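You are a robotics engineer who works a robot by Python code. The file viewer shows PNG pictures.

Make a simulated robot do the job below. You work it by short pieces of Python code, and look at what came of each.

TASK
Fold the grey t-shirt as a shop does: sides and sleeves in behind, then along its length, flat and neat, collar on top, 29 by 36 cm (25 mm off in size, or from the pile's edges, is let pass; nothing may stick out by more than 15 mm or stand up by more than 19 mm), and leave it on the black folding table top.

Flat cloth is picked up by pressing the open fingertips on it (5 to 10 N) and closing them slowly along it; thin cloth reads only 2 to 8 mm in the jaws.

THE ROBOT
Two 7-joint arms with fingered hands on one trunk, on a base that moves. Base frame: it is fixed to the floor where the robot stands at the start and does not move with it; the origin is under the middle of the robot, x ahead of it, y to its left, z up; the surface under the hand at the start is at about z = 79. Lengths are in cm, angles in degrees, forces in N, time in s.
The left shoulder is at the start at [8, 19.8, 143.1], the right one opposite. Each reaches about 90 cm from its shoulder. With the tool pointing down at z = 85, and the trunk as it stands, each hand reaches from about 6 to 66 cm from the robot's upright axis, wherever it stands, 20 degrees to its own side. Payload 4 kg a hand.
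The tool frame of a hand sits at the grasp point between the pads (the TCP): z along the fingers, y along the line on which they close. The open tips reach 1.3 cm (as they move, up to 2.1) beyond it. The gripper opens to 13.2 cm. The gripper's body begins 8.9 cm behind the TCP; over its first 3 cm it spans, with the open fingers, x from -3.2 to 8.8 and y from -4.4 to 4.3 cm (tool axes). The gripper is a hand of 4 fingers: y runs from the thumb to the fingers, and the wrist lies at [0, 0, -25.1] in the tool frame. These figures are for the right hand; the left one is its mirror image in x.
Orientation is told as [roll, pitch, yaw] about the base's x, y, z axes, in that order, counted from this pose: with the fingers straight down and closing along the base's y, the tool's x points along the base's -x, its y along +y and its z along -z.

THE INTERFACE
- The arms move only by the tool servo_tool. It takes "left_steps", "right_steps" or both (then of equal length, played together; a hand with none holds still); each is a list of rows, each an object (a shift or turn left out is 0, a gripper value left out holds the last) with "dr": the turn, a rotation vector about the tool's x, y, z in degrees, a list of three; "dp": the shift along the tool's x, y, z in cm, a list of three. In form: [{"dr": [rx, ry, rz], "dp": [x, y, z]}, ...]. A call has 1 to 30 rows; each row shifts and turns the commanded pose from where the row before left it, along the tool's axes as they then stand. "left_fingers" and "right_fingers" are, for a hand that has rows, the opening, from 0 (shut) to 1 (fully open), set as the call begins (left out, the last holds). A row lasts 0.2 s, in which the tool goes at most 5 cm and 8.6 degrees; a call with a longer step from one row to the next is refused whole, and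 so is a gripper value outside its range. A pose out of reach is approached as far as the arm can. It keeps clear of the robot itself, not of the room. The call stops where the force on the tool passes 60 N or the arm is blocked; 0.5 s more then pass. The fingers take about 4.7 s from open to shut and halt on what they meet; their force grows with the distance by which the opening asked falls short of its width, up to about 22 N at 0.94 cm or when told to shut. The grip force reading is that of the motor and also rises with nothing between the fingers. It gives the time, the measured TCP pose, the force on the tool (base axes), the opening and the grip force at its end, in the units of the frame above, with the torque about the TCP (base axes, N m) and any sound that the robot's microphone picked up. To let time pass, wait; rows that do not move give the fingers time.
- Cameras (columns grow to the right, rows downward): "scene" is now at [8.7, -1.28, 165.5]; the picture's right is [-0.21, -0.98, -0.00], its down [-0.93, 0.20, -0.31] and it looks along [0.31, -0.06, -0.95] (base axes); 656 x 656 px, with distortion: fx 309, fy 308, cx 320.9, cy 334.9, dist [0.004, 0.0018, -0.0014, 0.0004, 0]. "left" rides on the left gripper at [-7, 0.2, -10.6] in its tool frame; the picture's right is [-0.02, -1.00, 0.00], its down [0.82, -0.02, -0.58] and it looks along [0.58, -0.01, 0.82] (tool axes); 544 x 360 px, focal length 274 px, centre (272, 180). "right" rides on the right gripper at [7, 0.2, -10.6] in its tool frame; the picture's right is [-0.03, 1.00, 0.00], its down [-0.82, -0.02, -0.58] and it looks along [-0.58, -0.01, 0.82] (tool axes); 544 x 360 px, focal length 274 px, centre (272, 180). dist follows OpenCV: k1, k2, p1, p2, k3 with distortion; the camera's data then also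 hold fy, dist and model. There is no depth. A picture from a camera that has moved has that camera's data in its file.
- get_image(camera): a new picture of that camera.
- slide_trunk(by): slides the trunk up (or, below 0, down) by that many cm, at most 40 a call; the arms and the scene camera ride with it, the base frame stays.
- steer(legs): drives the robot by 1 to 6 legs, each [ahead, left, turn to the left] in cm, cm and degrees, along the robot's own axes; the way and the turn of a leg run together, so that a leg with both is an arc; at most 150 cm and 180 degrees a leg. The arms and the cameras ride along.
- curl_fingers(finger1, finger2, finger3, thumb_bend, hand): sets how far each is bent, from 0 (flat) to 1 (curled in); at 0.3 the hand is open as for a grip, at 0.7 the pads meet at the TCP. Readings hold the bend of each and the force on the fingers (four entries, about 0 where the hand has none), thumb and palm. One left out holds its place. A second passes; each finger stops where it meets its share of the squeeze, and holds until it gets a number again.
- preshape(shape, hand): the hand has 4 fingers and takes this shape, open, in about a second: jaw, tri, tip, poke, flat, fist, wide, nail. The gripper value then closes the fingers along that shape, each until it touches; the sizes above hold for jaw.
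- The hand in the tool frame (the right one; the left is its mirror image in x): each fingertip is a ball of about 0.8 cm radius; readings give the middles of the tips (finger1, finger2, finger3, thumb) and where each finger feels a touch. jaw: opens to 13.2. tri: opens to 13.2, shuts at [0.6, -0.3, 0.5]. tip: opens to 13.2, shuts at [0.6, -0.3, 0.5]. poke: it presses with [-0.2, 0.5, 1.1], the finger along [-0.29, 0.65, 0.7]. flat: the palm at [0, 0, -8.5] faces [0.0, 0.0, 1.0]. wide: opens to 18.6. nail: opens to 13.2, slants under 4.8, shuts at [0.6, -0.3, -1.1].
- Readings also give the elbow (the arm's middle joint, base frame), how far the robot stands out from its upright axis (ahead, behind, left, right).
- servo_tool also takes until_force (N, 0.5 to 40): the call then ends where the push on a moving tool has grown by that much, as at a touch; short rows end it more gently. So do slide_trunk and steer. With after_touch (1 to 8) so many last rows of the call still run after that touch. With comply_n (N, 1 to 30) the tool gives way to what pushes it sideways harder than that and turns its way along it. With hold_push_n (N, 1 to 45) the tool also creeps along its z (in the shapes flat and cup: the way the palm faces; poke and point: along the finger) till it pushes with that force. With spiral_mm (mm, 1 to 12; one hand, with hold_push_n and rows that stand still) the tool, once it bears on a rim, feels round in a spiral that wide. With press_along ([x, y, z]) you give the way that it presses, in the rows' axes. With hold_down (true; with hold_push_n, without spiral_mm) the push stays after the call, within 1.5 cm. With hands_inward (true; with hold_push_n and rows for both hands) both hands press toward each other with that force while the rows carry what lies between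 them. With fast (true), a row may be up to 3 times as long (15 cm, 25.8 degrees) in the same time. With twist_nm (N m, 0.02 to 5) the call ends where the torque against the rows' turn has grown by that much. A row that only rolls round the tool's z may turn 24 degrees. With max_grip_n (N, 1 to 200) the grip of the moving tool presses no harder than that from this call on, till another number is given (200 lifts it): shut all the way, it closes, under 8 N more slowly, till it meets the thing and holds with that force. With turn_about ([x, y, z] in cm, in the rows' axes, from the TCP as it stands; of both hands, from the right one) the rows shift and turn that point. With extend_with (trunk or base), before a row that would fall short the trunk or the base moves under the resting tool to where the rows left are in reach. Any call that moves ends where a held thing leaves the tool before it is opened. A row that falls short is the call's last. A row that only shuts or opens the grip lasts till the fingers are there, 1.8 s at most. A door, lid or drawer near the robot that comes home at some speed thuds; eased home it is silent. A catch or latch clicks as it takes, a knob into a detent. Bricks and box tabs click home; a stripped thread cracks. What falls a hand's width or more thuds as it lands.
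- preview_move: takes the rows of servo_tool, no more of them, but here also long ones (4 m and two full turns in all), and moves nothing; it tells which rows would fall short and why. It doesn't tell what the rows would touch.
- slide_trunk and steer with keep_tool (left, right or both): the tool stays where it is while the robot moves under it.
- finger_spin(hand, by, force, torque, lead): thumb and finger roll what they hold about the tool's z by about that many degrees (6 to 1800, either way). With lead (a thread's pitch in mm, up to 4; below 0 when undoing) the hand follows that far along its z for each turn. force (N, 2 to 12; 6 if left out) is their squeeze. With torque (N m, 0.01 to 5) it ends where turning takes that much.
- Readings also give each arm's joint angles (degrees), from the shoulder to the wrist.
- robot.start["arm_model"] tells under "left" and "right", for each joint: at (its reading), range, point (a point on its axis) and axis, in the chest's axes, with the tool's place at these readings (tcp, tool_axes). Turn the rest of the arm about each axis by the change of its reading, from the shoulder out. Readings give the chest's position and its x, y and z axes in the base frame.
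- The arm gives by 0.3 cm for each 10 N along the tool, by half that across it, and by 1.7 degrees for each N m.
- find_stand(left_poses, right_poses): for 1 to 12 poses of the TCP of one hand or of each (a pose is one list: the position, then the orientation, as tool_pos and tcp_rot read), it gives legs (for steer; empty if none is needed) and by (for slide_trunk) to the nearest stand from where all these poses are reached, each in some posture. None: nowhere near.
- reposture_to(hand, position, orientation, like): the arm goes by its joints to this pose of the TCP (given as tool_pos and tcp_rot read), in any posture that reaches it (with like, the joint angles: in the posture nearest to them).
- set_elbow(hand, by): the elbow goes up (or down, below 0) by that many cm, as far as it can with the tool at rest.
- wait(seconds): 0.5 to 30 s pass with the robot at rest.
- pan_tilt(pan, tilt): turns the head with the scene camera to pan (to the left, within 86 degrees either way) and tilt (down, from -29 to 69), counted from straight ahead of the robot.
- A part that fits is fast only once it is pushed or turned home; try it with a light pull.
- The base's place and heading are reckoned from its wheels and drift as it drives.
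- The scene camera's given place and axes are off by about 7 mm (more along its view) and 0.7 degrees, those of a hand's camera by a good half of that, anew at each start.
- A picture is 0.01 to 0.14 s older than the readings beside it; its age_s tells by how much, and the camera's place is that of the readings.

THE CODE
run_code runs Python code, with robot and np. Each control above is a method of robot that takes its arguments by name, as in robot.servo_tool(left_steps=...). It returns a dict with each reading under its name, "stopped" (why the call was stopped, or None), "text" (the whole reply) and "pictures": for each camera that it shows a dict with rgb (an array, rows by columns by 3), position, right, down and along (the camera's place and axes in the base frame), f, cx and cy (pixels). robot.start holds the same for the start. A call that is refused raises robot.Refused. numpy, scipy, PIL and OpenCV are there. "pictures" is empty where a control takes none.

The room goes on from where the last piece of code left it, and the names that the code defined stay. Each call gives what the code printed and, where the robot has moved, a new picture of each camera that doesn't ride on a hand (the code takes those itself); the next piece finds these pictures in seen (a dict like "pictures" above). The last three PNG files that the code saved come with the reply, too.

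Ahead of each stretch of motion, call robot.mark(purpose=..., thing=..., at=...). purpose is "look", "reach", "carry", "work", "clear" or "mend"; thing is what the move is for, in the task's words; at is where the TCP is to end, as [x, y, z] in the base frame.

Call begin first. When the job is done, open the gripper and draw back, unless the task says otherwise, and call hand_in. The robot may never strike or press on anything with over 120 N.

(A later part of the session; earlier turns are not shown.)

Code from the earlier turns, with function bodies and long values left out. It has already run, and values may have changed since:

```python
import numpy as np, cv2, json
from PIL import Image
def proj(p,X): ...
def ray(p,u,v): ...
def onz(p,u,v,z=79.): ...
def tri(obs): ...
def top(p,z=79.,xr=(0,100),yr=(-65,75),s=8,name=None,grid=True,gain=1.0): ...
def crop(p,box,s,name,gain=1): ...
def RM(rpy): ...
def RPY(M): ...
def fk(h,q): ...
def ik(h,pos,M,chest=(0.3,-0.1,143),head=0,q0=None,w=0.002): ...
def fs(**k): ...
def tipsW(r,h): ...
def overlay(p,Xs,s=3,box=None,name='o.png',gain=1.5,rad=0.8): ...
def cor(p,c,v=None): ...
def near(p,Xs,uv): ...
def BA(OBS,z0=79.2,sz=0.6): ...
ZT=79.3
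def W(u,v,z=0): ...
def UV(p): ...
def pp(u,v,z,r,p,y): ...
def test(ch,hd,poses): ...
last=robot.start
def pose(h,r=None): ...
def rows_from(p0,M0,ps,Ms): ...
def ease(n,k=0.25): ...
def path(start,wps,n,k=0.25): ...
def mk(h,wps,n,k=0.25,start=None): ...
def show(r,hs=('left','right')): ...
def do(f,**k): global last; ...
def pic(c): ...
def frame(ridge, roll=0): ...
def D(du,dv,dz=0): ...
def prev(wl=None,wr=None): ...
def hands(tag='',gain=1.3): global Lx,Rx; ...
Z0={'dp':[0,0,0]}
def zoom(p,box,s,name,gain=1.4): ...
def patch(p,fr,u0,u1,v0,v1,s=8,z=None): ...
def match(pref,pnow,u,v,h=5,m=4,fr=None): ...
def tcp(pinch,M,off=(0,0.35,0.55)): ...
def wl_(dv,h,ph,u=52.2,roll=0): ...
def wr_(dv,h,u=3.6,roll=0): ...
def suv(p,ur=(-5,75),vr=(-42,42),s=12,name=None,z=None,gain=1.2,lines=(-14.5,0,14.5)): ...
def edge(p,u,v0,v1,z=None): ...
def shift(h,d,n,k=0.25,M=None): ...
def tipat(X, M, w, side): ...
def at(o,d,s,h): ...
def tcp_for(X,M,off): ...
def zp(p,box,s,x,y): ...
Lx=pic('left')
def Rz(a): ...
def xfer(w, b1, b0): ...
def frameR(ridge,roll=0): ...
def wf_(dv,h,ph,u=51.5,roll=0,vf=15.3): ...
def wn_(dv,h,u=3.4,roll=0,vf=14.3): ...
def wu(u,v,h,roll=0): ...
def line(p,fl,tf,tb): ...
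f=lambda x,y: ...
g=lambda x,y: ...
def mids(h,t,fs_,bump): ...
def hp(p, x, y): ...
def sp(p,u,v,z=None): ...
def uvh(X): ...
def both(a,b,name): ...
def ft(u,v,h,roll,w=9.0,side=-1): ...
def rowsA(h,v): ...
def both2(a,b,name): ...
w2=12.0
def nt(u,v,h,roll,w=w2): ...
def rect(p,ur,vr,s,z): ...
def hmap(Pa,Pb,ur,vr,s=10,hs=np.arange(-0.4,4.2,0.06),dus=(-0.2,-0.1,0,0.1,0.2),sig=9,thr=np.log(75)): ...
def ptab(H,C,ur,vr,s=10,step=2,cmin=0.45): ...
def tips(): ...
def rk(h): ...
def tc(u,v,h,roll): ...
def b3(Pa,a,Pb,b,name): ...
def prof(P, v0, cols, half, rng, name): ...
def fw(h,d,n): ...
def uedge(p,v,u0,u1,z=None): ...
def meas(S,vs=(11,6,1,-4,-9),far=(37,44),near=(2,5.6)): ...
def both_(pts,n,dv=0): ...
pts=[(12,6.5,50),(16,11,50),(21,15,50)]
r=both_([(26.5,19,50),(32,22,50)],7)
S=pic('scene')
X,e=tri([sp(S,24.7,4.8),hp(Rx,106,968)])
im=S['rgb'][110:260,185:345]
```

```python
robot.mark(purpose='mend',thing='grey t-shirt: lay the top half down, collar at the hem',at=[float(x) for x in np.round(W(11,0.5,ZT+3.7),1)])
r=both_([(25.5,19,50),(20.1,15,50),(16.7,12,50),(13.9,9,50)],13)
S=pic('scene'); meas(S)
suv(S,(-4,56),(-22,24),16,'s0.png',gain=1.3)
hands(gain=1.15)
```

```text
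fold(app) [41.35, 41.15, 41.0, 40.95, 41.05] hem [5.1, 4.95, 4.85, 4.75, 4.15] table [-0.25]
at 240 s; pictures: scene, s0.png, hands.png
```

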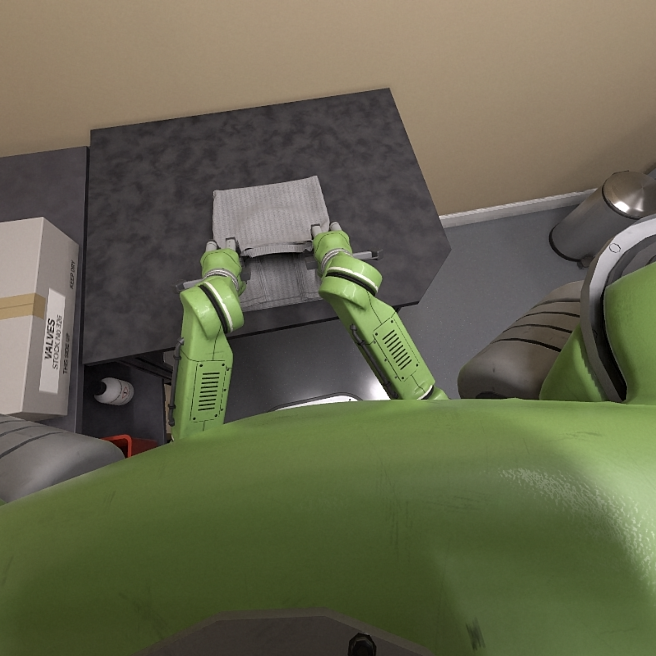

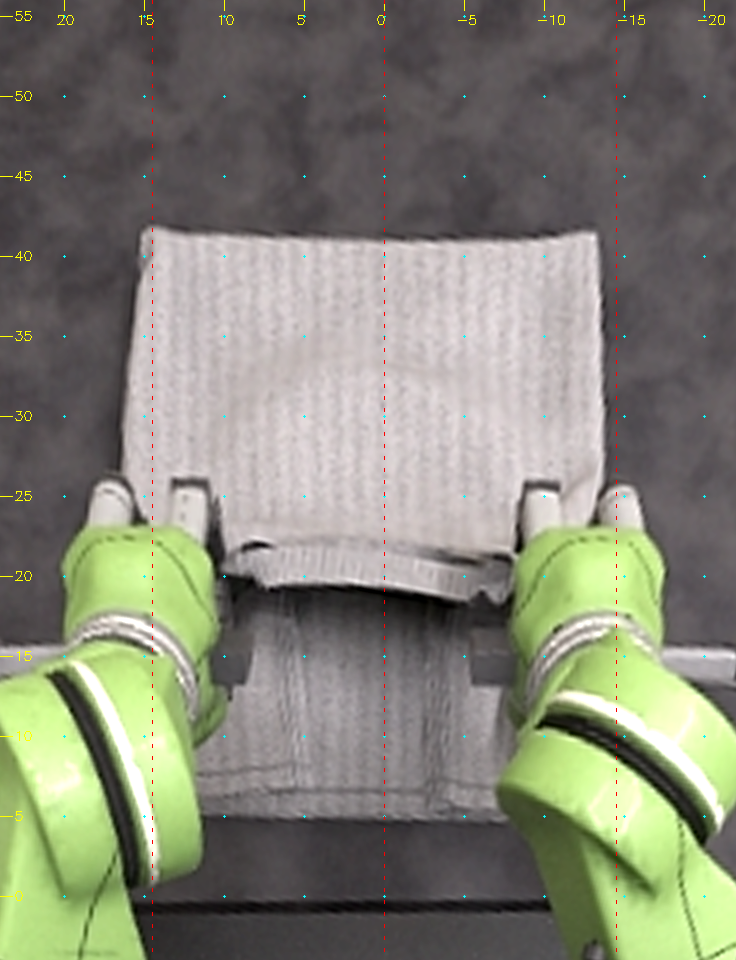

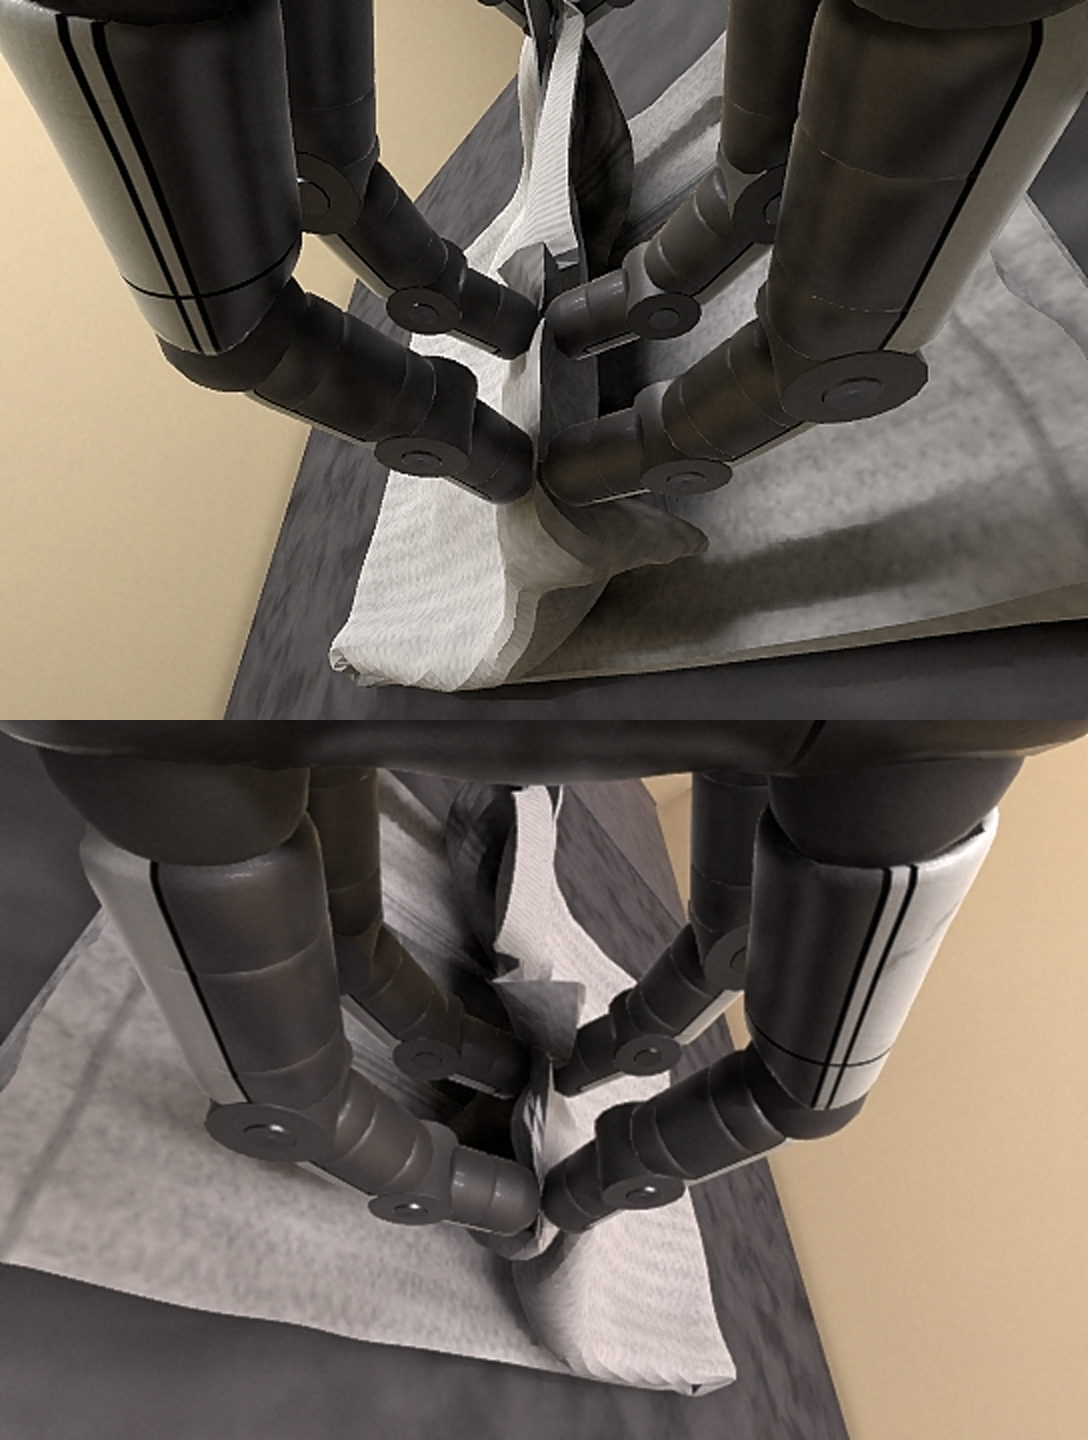

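```python
zoom(Lx,(230,200,400,350),6,'zl0.png',1.8)
r=both_([(12.5,6.5,50),(11.5,4.5,50),(10.9,3.1,50)],7)
S=pic('scene'); meas(S)
suv(S,(-4,46),(-22,24),22,'s.png',gain=1.3)
hands(gain=1.15)
```

```text
fold(app) [41.1, 40.8, 40.65, 40.7, 40.9] hem [4.1, 4.95, 4.9, 4.8, 2.4] table [-0.25]
at 242 s; pictures: scene, zl0.png, s.png, hands.png
```

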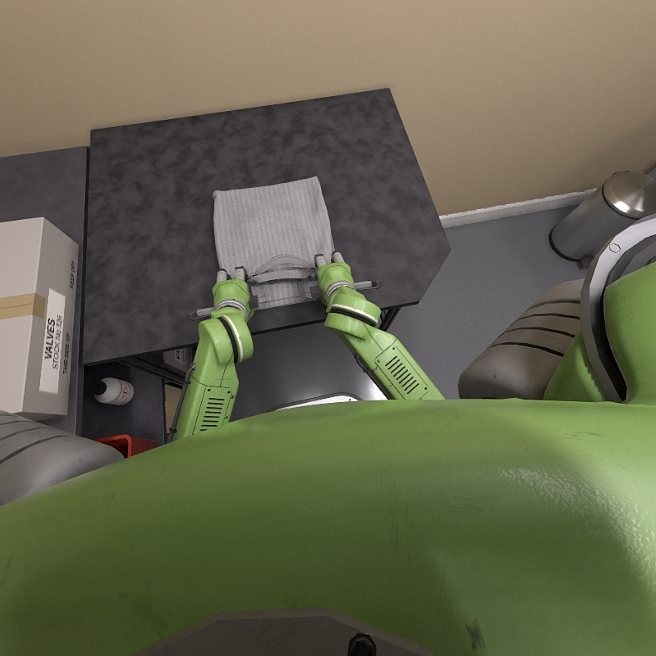

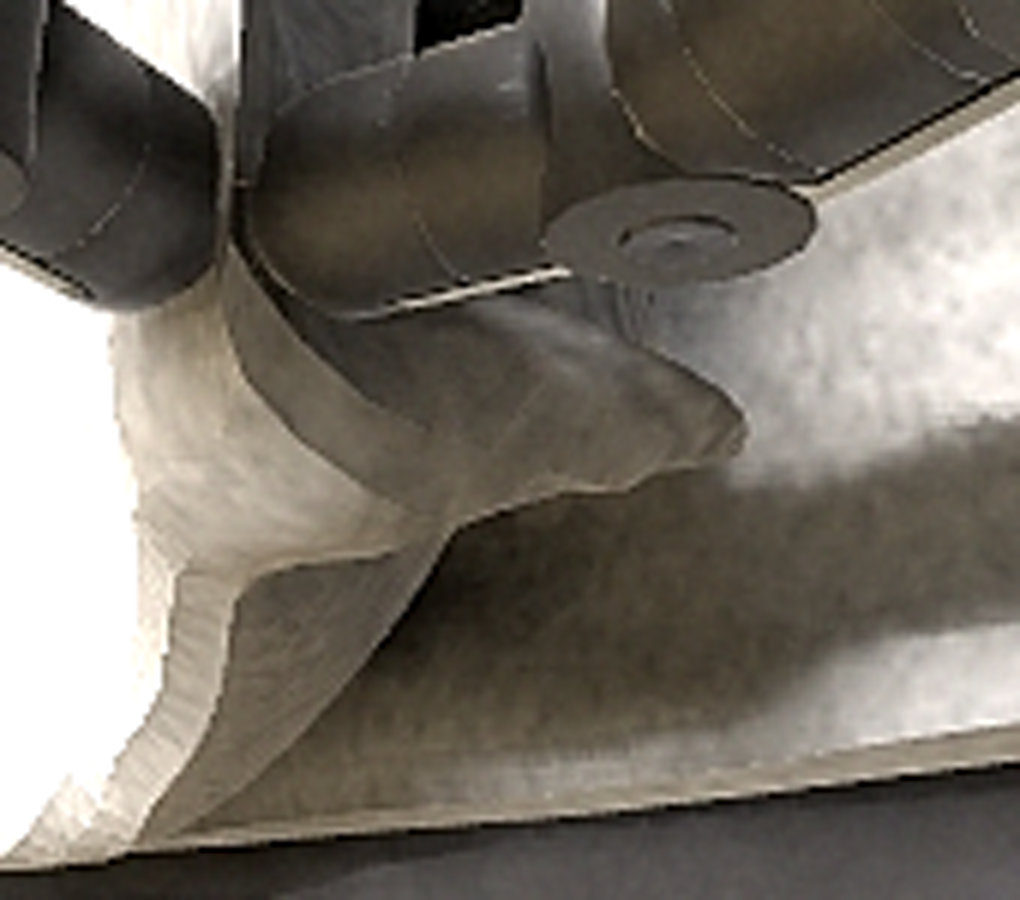

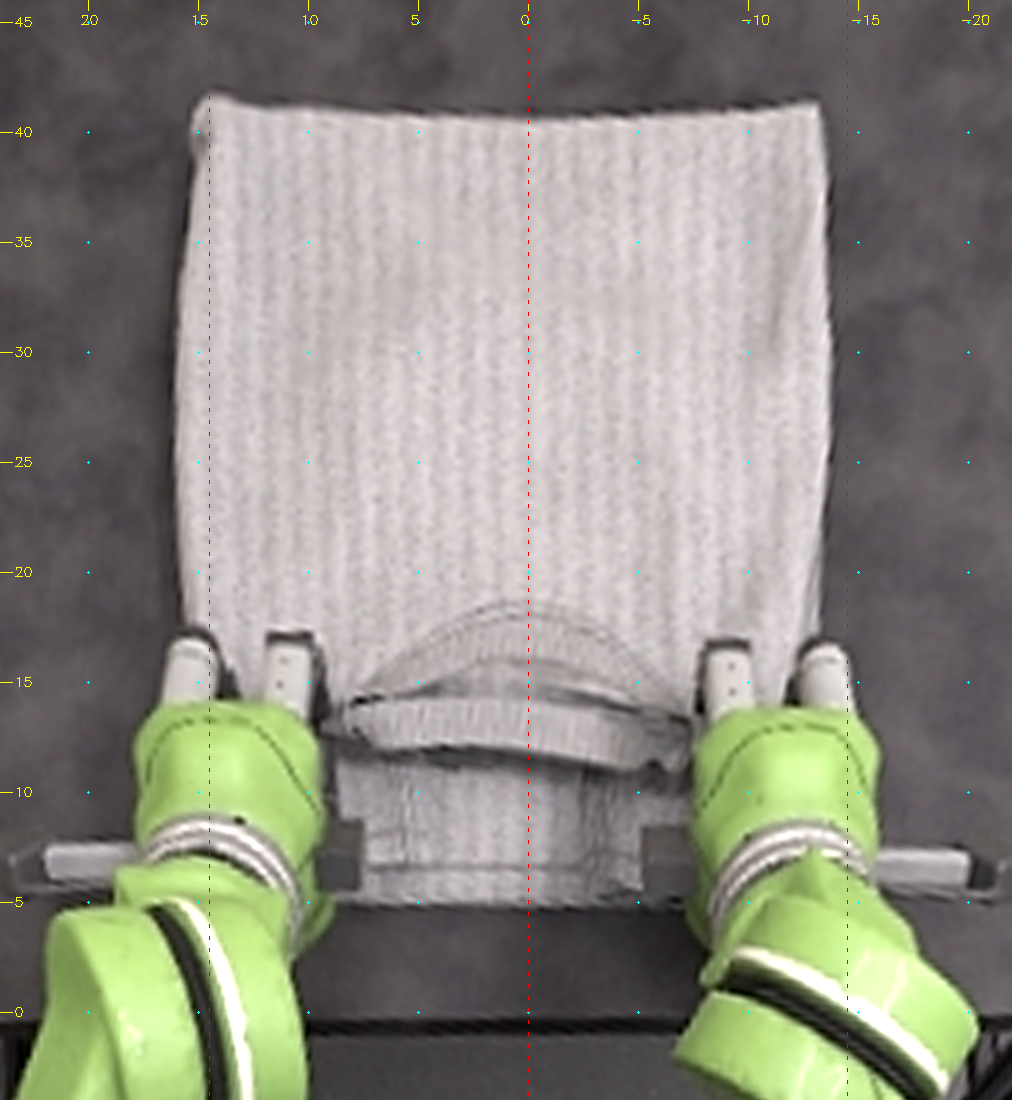

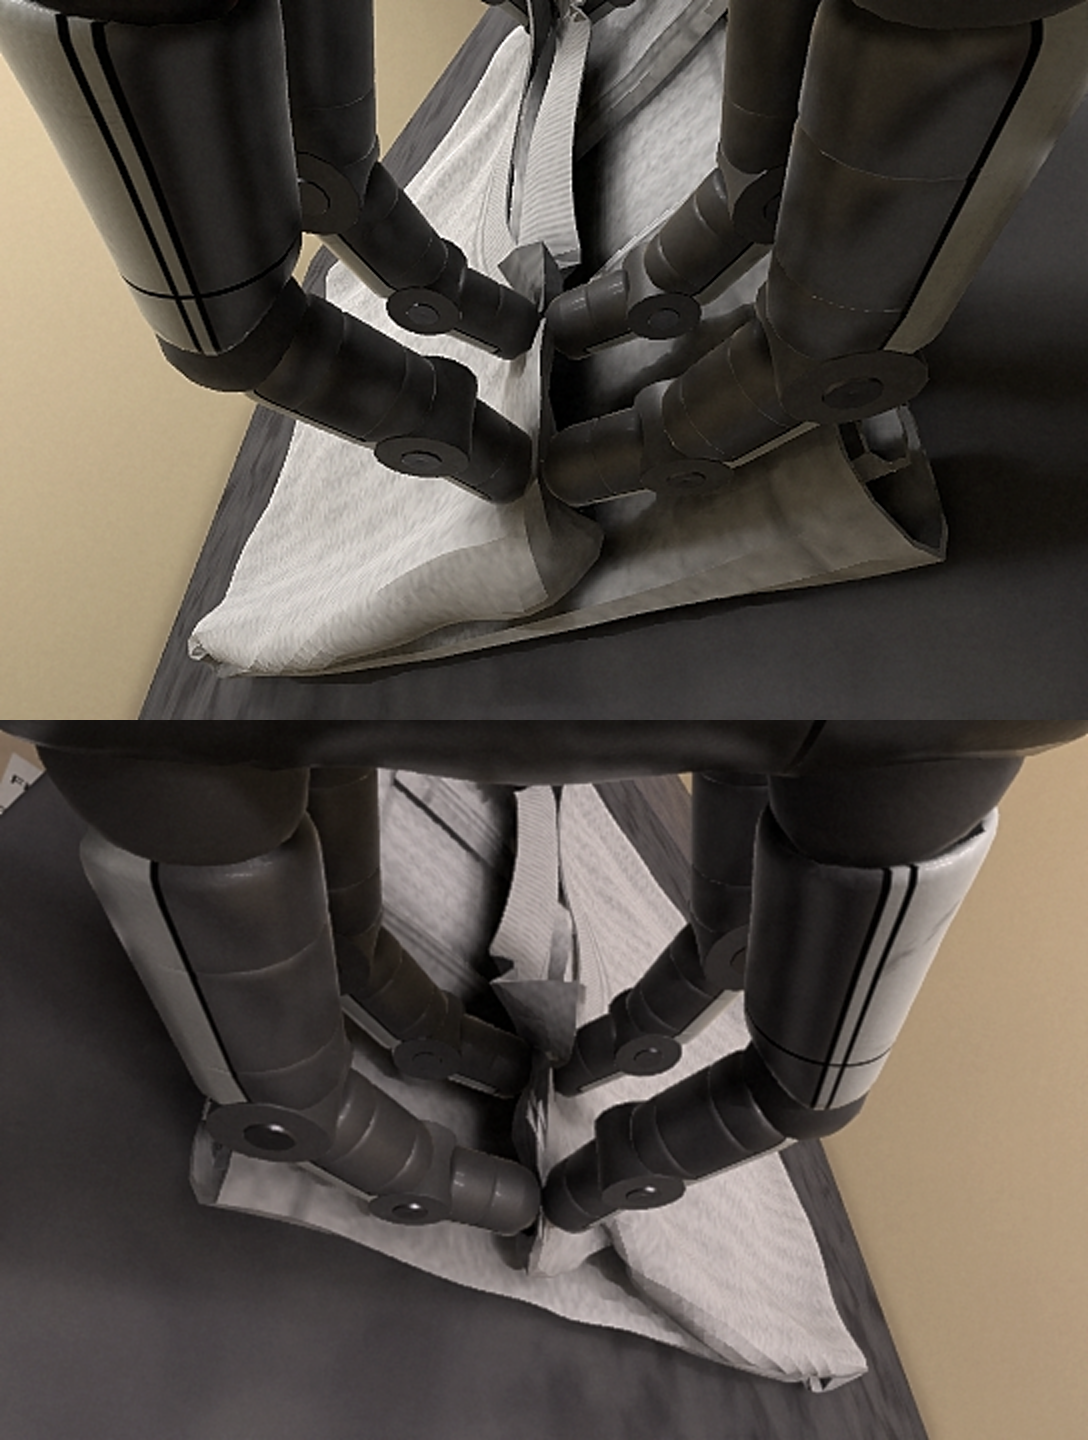

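```python
robot.mark(purpose='clear',thing='grey t-shirt: let go of the shoulders',at=[float(x) for x in np.round(W(2,0.5,ZT+10),1)])
pl=[wu(8.0,10.8,3.9,50),wu(4.5,11.3,6.5,48),wu(2.5,12,10,45)]; pr=[wu(7.9,-9.75,3.9,50),wu(4.5,-10.2,6.5,48),wu(2.5,-10.5,10,45)]
r=do('servo_tool',left_steps=[Z0]+mk('left',pl,9),right_steps=[Z0]+mk('right',pr,9),left_fingers=0.2,right_fingers=0.2)
show(r,('left','right'))
S=pic('scene'); meas(S)
suv(S,(-4,46),(-22,24),22,'s.png',gain=1.3)
hands(gain=1.15); L3,R3=Lx,Rx
```

```text
t 246.1 stopped None base [-16.34, -15.32, 3.4] chest [-16.36, -15.38, 124.21]
  left [19.44, -1.95, 89.71] [-45.2, 0.1, 92.4] F [-1.4, 0.7, 0.2] w 2.69 g 0.1 ff [0.0, 0.0, 0.1, 0.1, 0.1, 0.0] q [-37.2, -50.0, 29.8, 137.9, 126.0, 95.4, 3.4]
  right [20.42, -24.51, 89.9] [-45.2, -0.2, 92.4] F [0.3, -0.4, 1.5] w 2.88 g 0.1 ff [0.1, 0.1, 0.0, 0.0, 0.0, 0.0] q [-40.1, -50.7, 31.5, 137.1, 2.0, -98.1, -114.0]
fold(app) [41.15, 40.85, 40.75, 40.75, 40.95] hem [5.0, 4.85, 4.85, 4.75, 4.7] table [-0.25]
at 246 s; pictures: scene, s.png, hands.png
```

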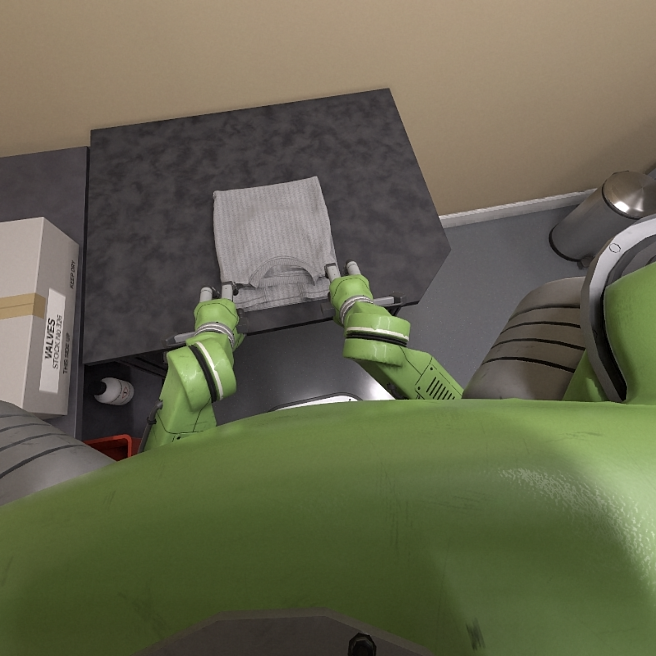

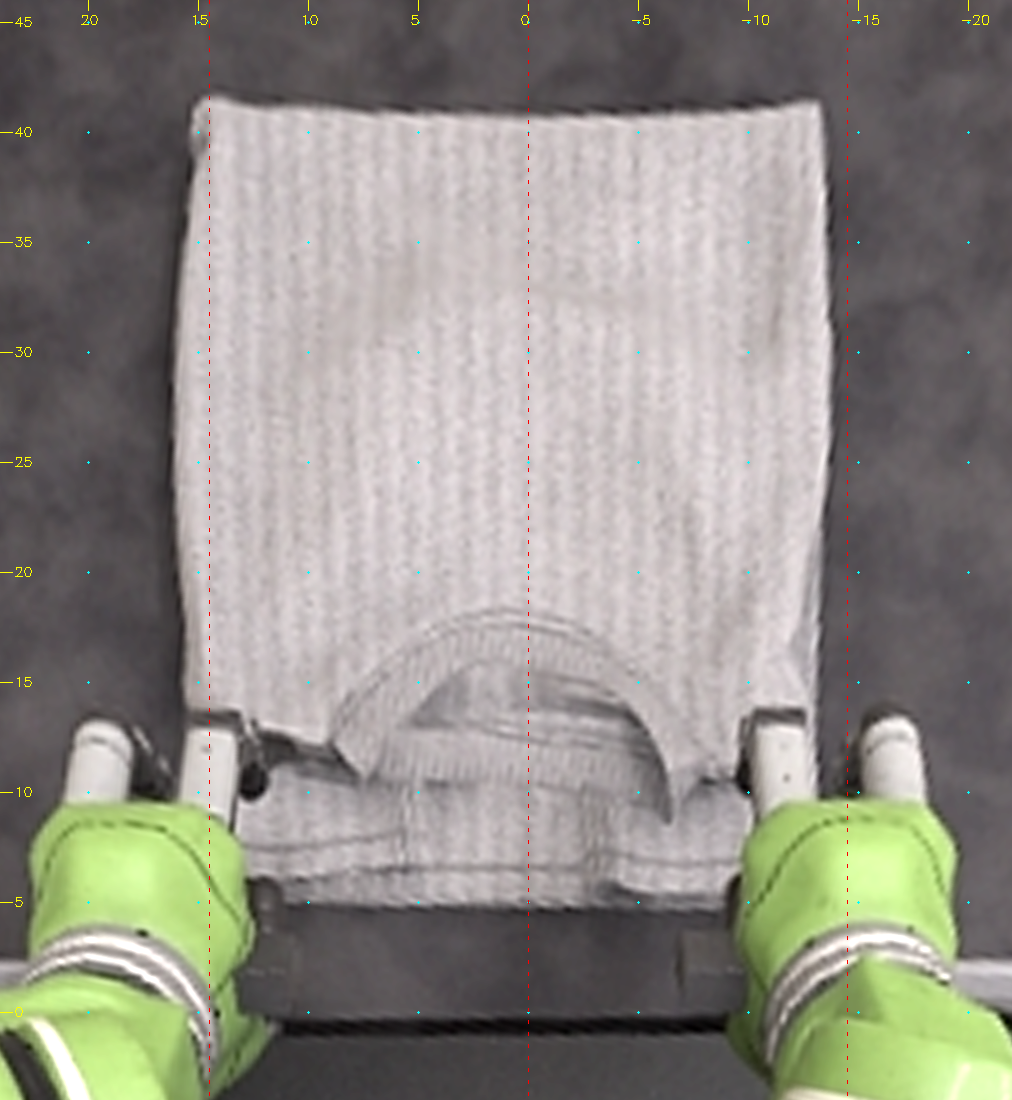

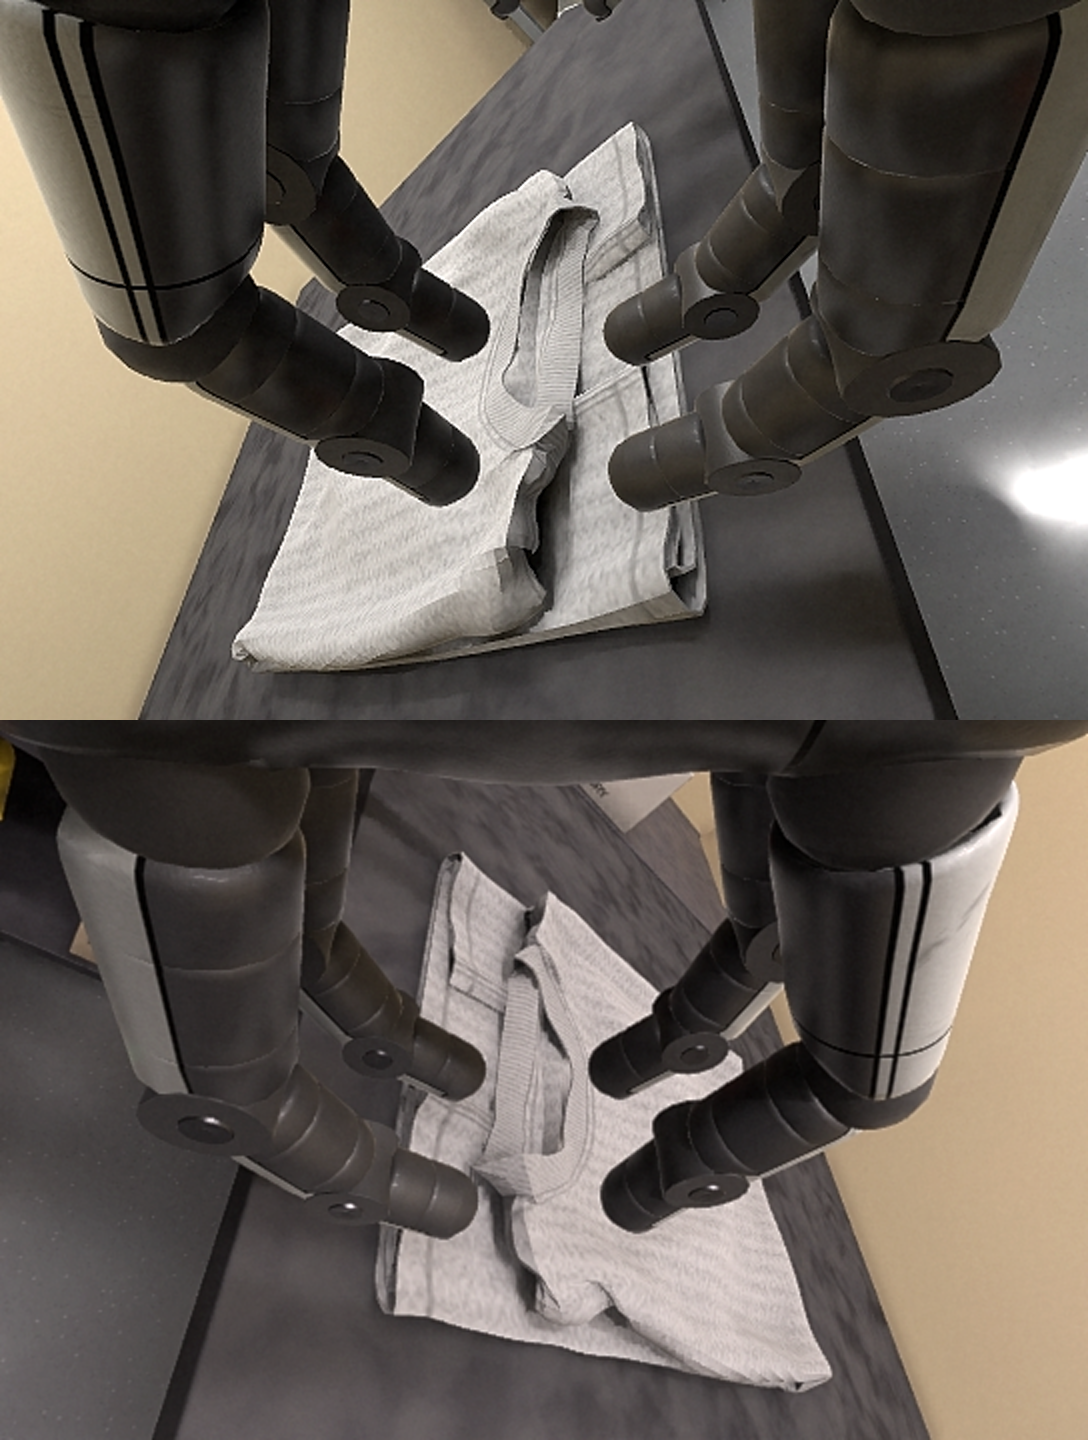

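```python
zoom(L3,(200,170,370,345),6,'zl.png',1.4); zoom(R3,(180,190,420,345),5,'zr.png',1.3)
b3(L3,(572,418),R3,(512,958),'left collar tip')
b3(L3,(598,215),R3,(472,1165),'right collar tip')
b3(L3,(497,548),R3,(549,892),'left shoulder top')
b3(L3,(548,172),R3,(538,1300),'right shoulder top')
prof(R3,14.0,range(276,330,5),0,(75,140),'left edge from R3')
prof(L3,-12.0,range(226,276,6),0,(75,130),'right edge from L3')
print([ (u,edge(S,u,14,17.5),edge(S,u,-15,-12)) for u in (15,20,25,30,35,39)])
```

```text
left collar tip [9.06 6.97 2.43] [array([ 1.7, -0. ]), array([1.2, 0. ])]
right collar tip [ 7.92 -6.29  1.19] [array([ 0.6, -0. ]), array([0.7, 0. ])]
left shoulder top [10.6  12.65  4.54] [array([-0.9, -0.1]), array([-0.5,  0. ])]
right shoulder top [ 10.73 -11.76   2.39] [array([-0.2, -0. ]), array([-0.4, -0. ])]
left edge from R3 [(11.5, 3.96), (12.5, 3.94), (13.5, 4.01), (14.5, 3.97), (15.7, 3.87), (17.0, 3.72), (18.3, 3.67), (19.5, 3.69), (20.8, 3.63), (22.1, 3.59), (23.5, 3.56)]
right edge from L3 [(19.9, 3.1), (18.4, 3.17), (17.0, 3.22), (15.7, 3.2), (14.6, 3.09), (13.7, 2.86), (12.5, 2.85), (11.4, 2.81), (10.8, 2.31)]
[(15, 15.6, -13.1), (20, 15.8, -13.25), (25, 16.05, -13.55), (30, 15.95, -13.75), (35, 15.45, -13.5), (39, 15.2, -13.4)]
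at 246 s; pictures: zl.png, zr.png
```

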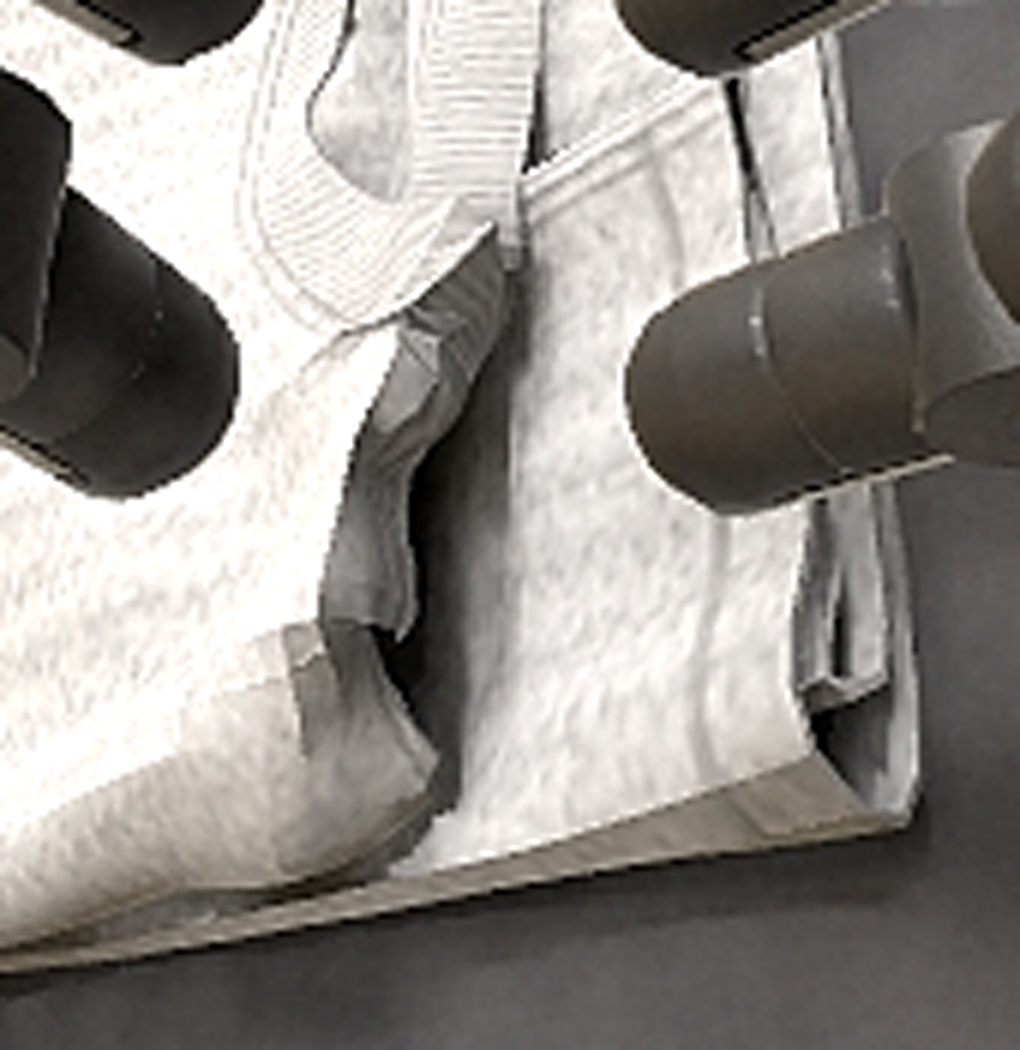

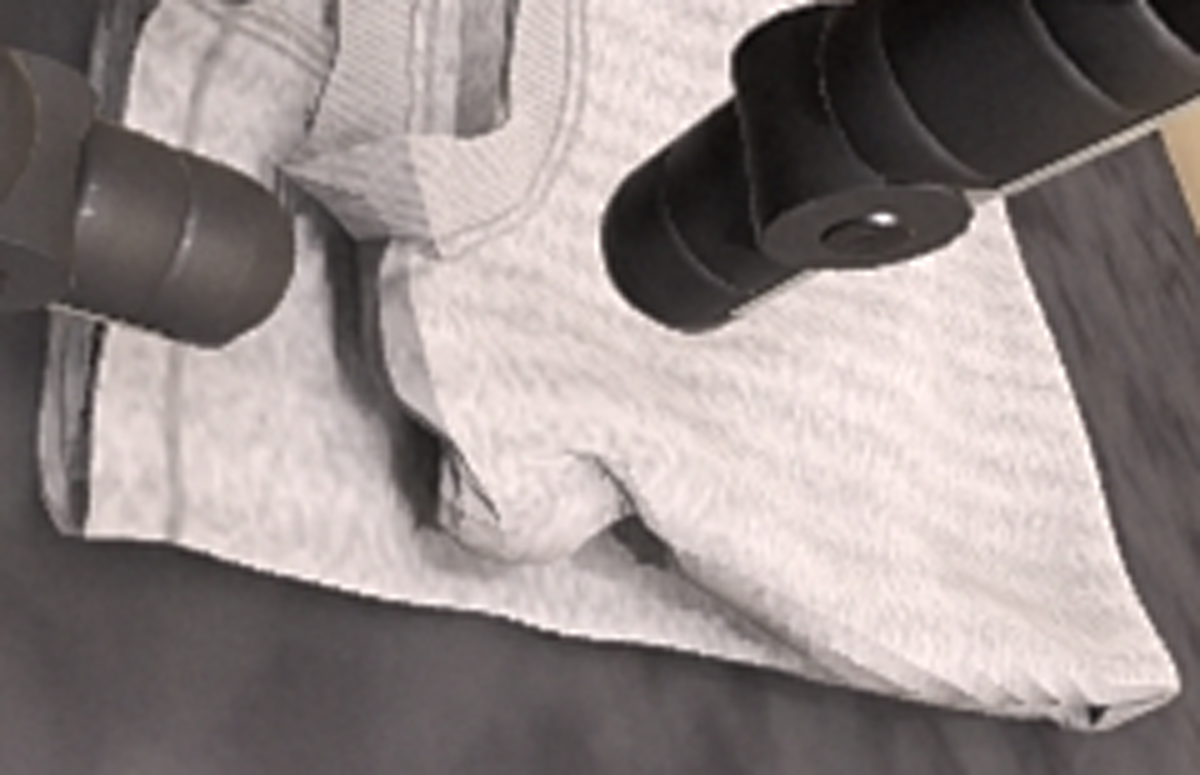

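```python
vA,vB=9.3,-7.5
def seq(v,v0): return [nt(8,v0,8,22),nt(18,v,7,8),nt(22.6,v,5.2,3),nt(22.6,v,1.5,2.2),nt(3,v,1.5,2.2),ft(16,v,1.5,-0.7,w2),ft(9,v,1.5,-0.7,w2),ft(2.5,v,1.5,-0.7,w2)]
prev(seq(vA,10.8),seq(vB,-9.2))
print(last['stands out'],last['trunk travel left (down, up)'] if 'trunk travel left (down, up)' in last else '')
```

```text
every row is in reach
left fingertips at the last pose, as now bent (base frame): [[10.7, -3.3, 81.0], [10.8, -6.9, 81.0], [15.2, -6.7, 80.9], [14.9, -3.1, 80.9]]
right fingertips at the last pose, as now bent (base frame): [[11.6, -23.6, 80.9], [11.4, -20.0, 80.9], [15.6, -19.9, 80.9], [15.9, -23.5, 80.9]]
[40.0, 28.0, 36.0, 37.0] [-65.5, 18.5]
at 246 s; pictures: scene
```

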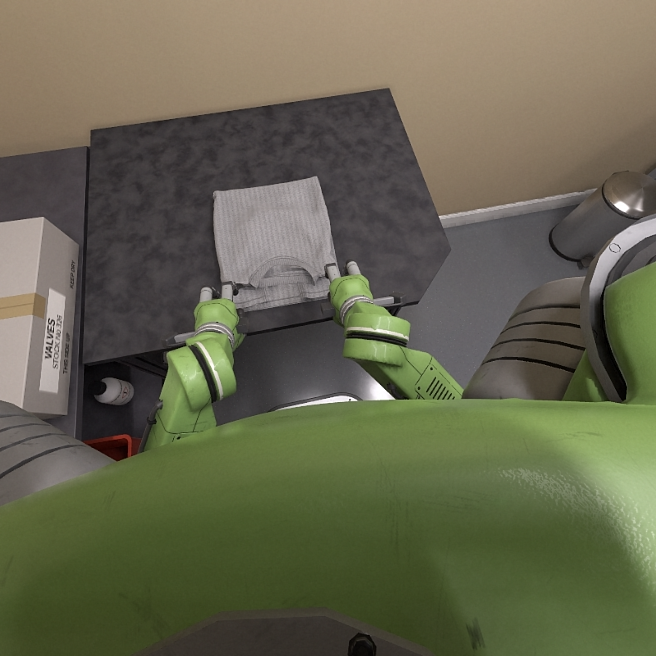

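```python
robot.mark(purpose='reach',thing='grey t-shirt: the folded pile near its fold',at=[float(x) for x in np.round(W(29.4,0.9,ZT+3),1)])
r=do('servo_tool',left_steps=mk('left',seq(vA,10.8)[:3],16),right_steps=mk('right',seq(vB,-9.2)[:3],16),left_fingers=w2/13.2,right_fingers=w2/13.2)
show(r,('left','right')); tips()
hands(gain=1.15); L4,R4=Lx,Rx; Image.open('hands.png').save('hands1.png')
prof(R4,14.0,range(165,345,12),0,(28,70),'left edge')
prof(L4,-12.3,range(205,400,14),0,(4,45),'right edge')
```

```text
t 250.5 stopped None base [-16.34, -15.32, 3.4] chest [-15.94, -15.35, 124.21]
  left [46.59, -3.48, 85.43] [-3.0, -0.1, 92.4] F [0.7, -1.0, -0.8] w 11.93 g 0.1 ff [0.0, 0.0, 0.1, 0.0, 0.0, 0.0] q [-12.2, 29.4, 33.7, 44.1, 131.5, 131.1, -36.7]
  right [47.29, -20.21, 85.29] [-2.9, -0.1, 92.3] F [0.7, 1.0, 0.8] w 12.07 g 0.0 ff [0.0, 0.1, 0.0, 0.1, 0.0, 0.0] q [-11.7, 27.6, 36.9, 42.1, 46.6, -130.3, -120.2]
left [array([22.62, 11.09,  5.28]), array([22.65,  7.5 ,  5.22]), array([36.22,  7.51,  6.  ]), array([36.18, 11.1 ,  6.03])]
right [array([22.69, -9.18,  4.99]), array([22.59, -5.64,  5.12]), array([36.2 , -5.69,  5.74]), array([36.17, -9.38,  5.76])]
left edge [(19.8, 3.51), (20.4, 0.96), (22.1, 3.31), (23.3, 3.65), (24.5, 3.61), (25.7, 3.57), (26.9, 3.61), (28.1, 3.56), (29.3, 3.55), (30.5, 3.58), (31.7, 3.64), (32.9, 3.71), (34.2, 3.78), (35.4, 3.82), (36.5, 4.16)]
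right edge [(36.5, 3.49), (35.2, 3.34), (33.8, 3.19), (32.4, 3.08), (31.0, 3.09), (29.6, 3.1), (28.2, 3.07), (26.9, 3.05), (25.5, 3.01), (24.1, 3.06), (22.8, 3.09), (21.0, 0.94), (19.6, 1.1), (18.8, 3.12)]
at 251 s; pictures: scene, hands.png, hands1.png
```

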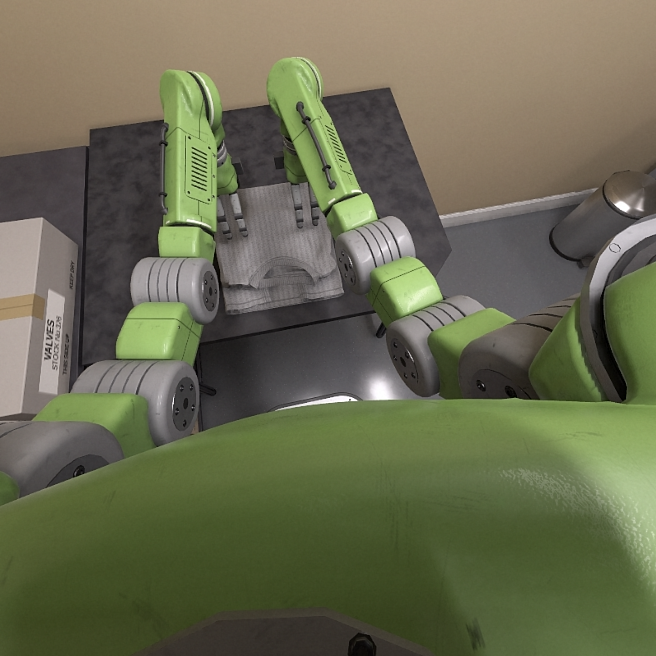

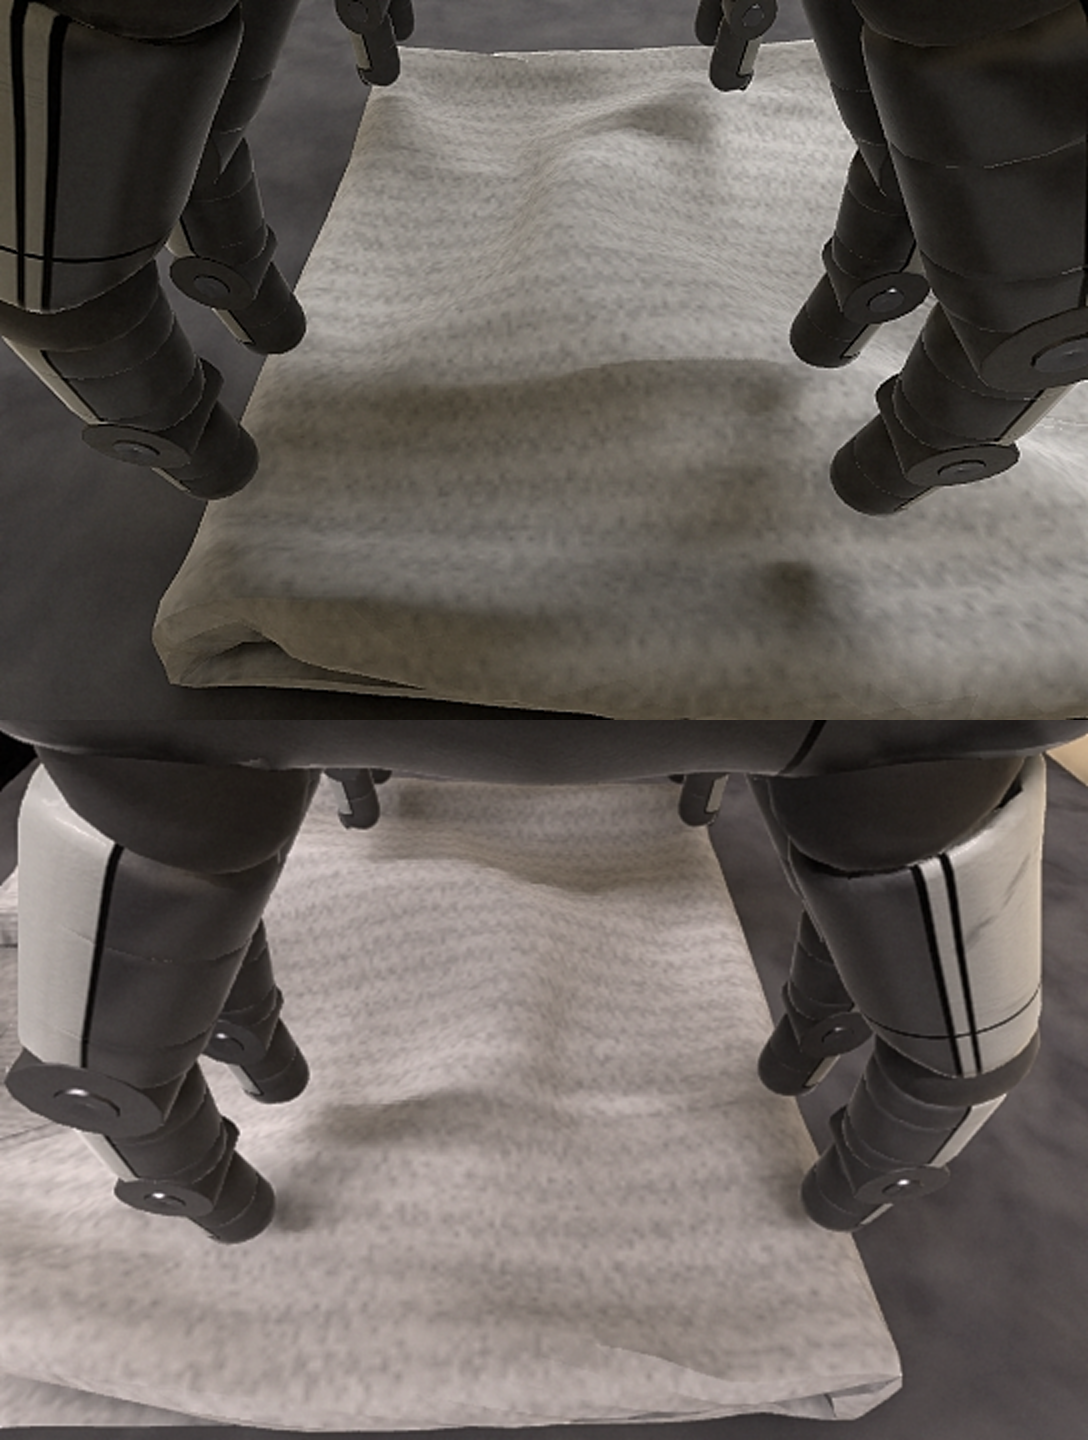

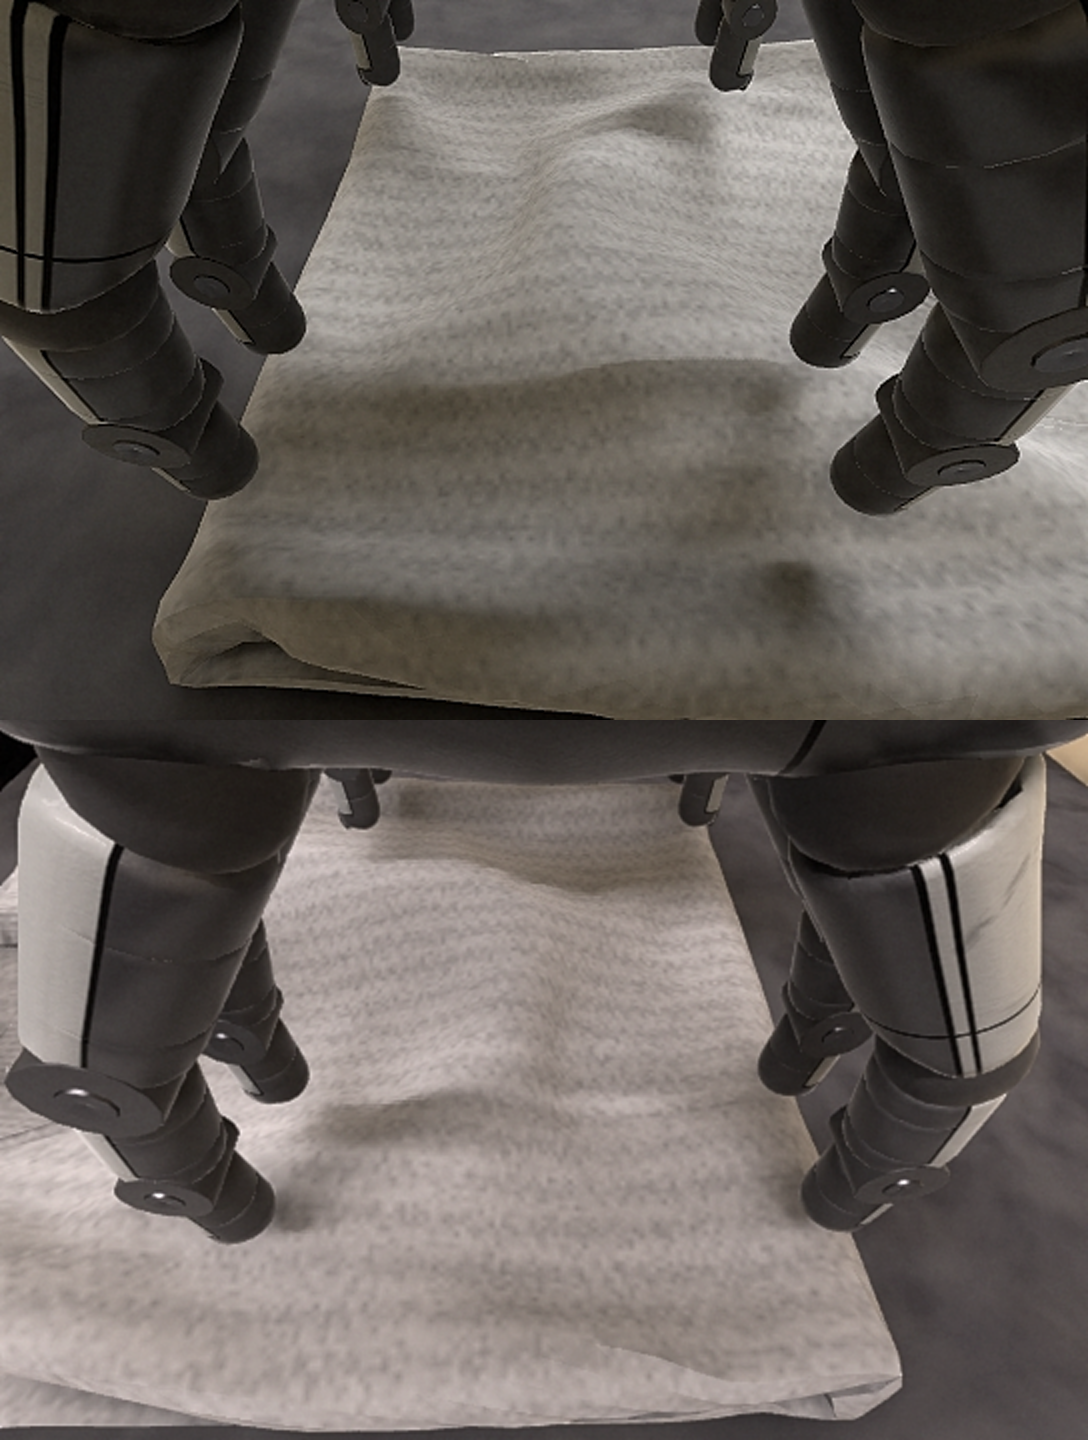

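```python
robot.mark(purpose='mend',thing='grey t-shirt: hang it collar-down over the table edge so the sleeves drop straight',at=[float(x) for x in np.round(W(-4,0.9,ZT+2),1)])
r=do('servo_tool',left_steps=mk('left',[nt(22.6,vA,2.1,2.0)],4),right_steps=mk('right',[nt(22.6,vB,2.1,2.0)],4))
r=do('servo_tool',left_steps=[Z0]*3+shift('left',D(-19.3,0),17),right_steps=[Z0]*3+shift('right',D(-19.3,0),17),hold_push_n=6)
show(r,('left','right')); tips()
hands(gain=1.15)
S=pic('scene'); suv(S,(-16,28),(-20,22),22,'s.png',gain=1.4)
```

```text
t 256.6 stopped None base [-16.34, -15.32, 3.4] chest [-16.24, -15.36, 124.21]
  left [27.33, -4.45, 81.4] [-1.8, 0.4, 92.5] F [3.5, 0.4, 9.5] w 12.01 g 0.2 ff [0.1, 0.0, 0.0, 0.0, 0.0, 0.0] q [-17.7, -18.8, 57.1, 76.0, 120.4, 147.1, -42.7]
  right [28.1, -21.27, 81.33] [-1.8, 0.1, 92.7] F [0.7, 0.6, 5.2] w 12.01 g 0.1 ff [0.0, 0.0, 0.0, 0.0, 0.1, 0.0] q [-17.8, -22.7, 63.7, 70.9, 55.2, -142.7, -105.7]
left [array([ 3.31, 10.95,  1.37]), array([3.35, 7.36, 1.35]), array([16.93,  7.39,  1.85]), array([16.92, 11.04,  1.67])]
right [array([ 3.33, -9.49,  1.31]), array([ 3.34, -5.91,  1.28]), array([17.  , -5.84,  1.78]), array([16.97, -9.6 ,  1.73])]
at 259 s; pictures: scene, hands.png, s.png
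```

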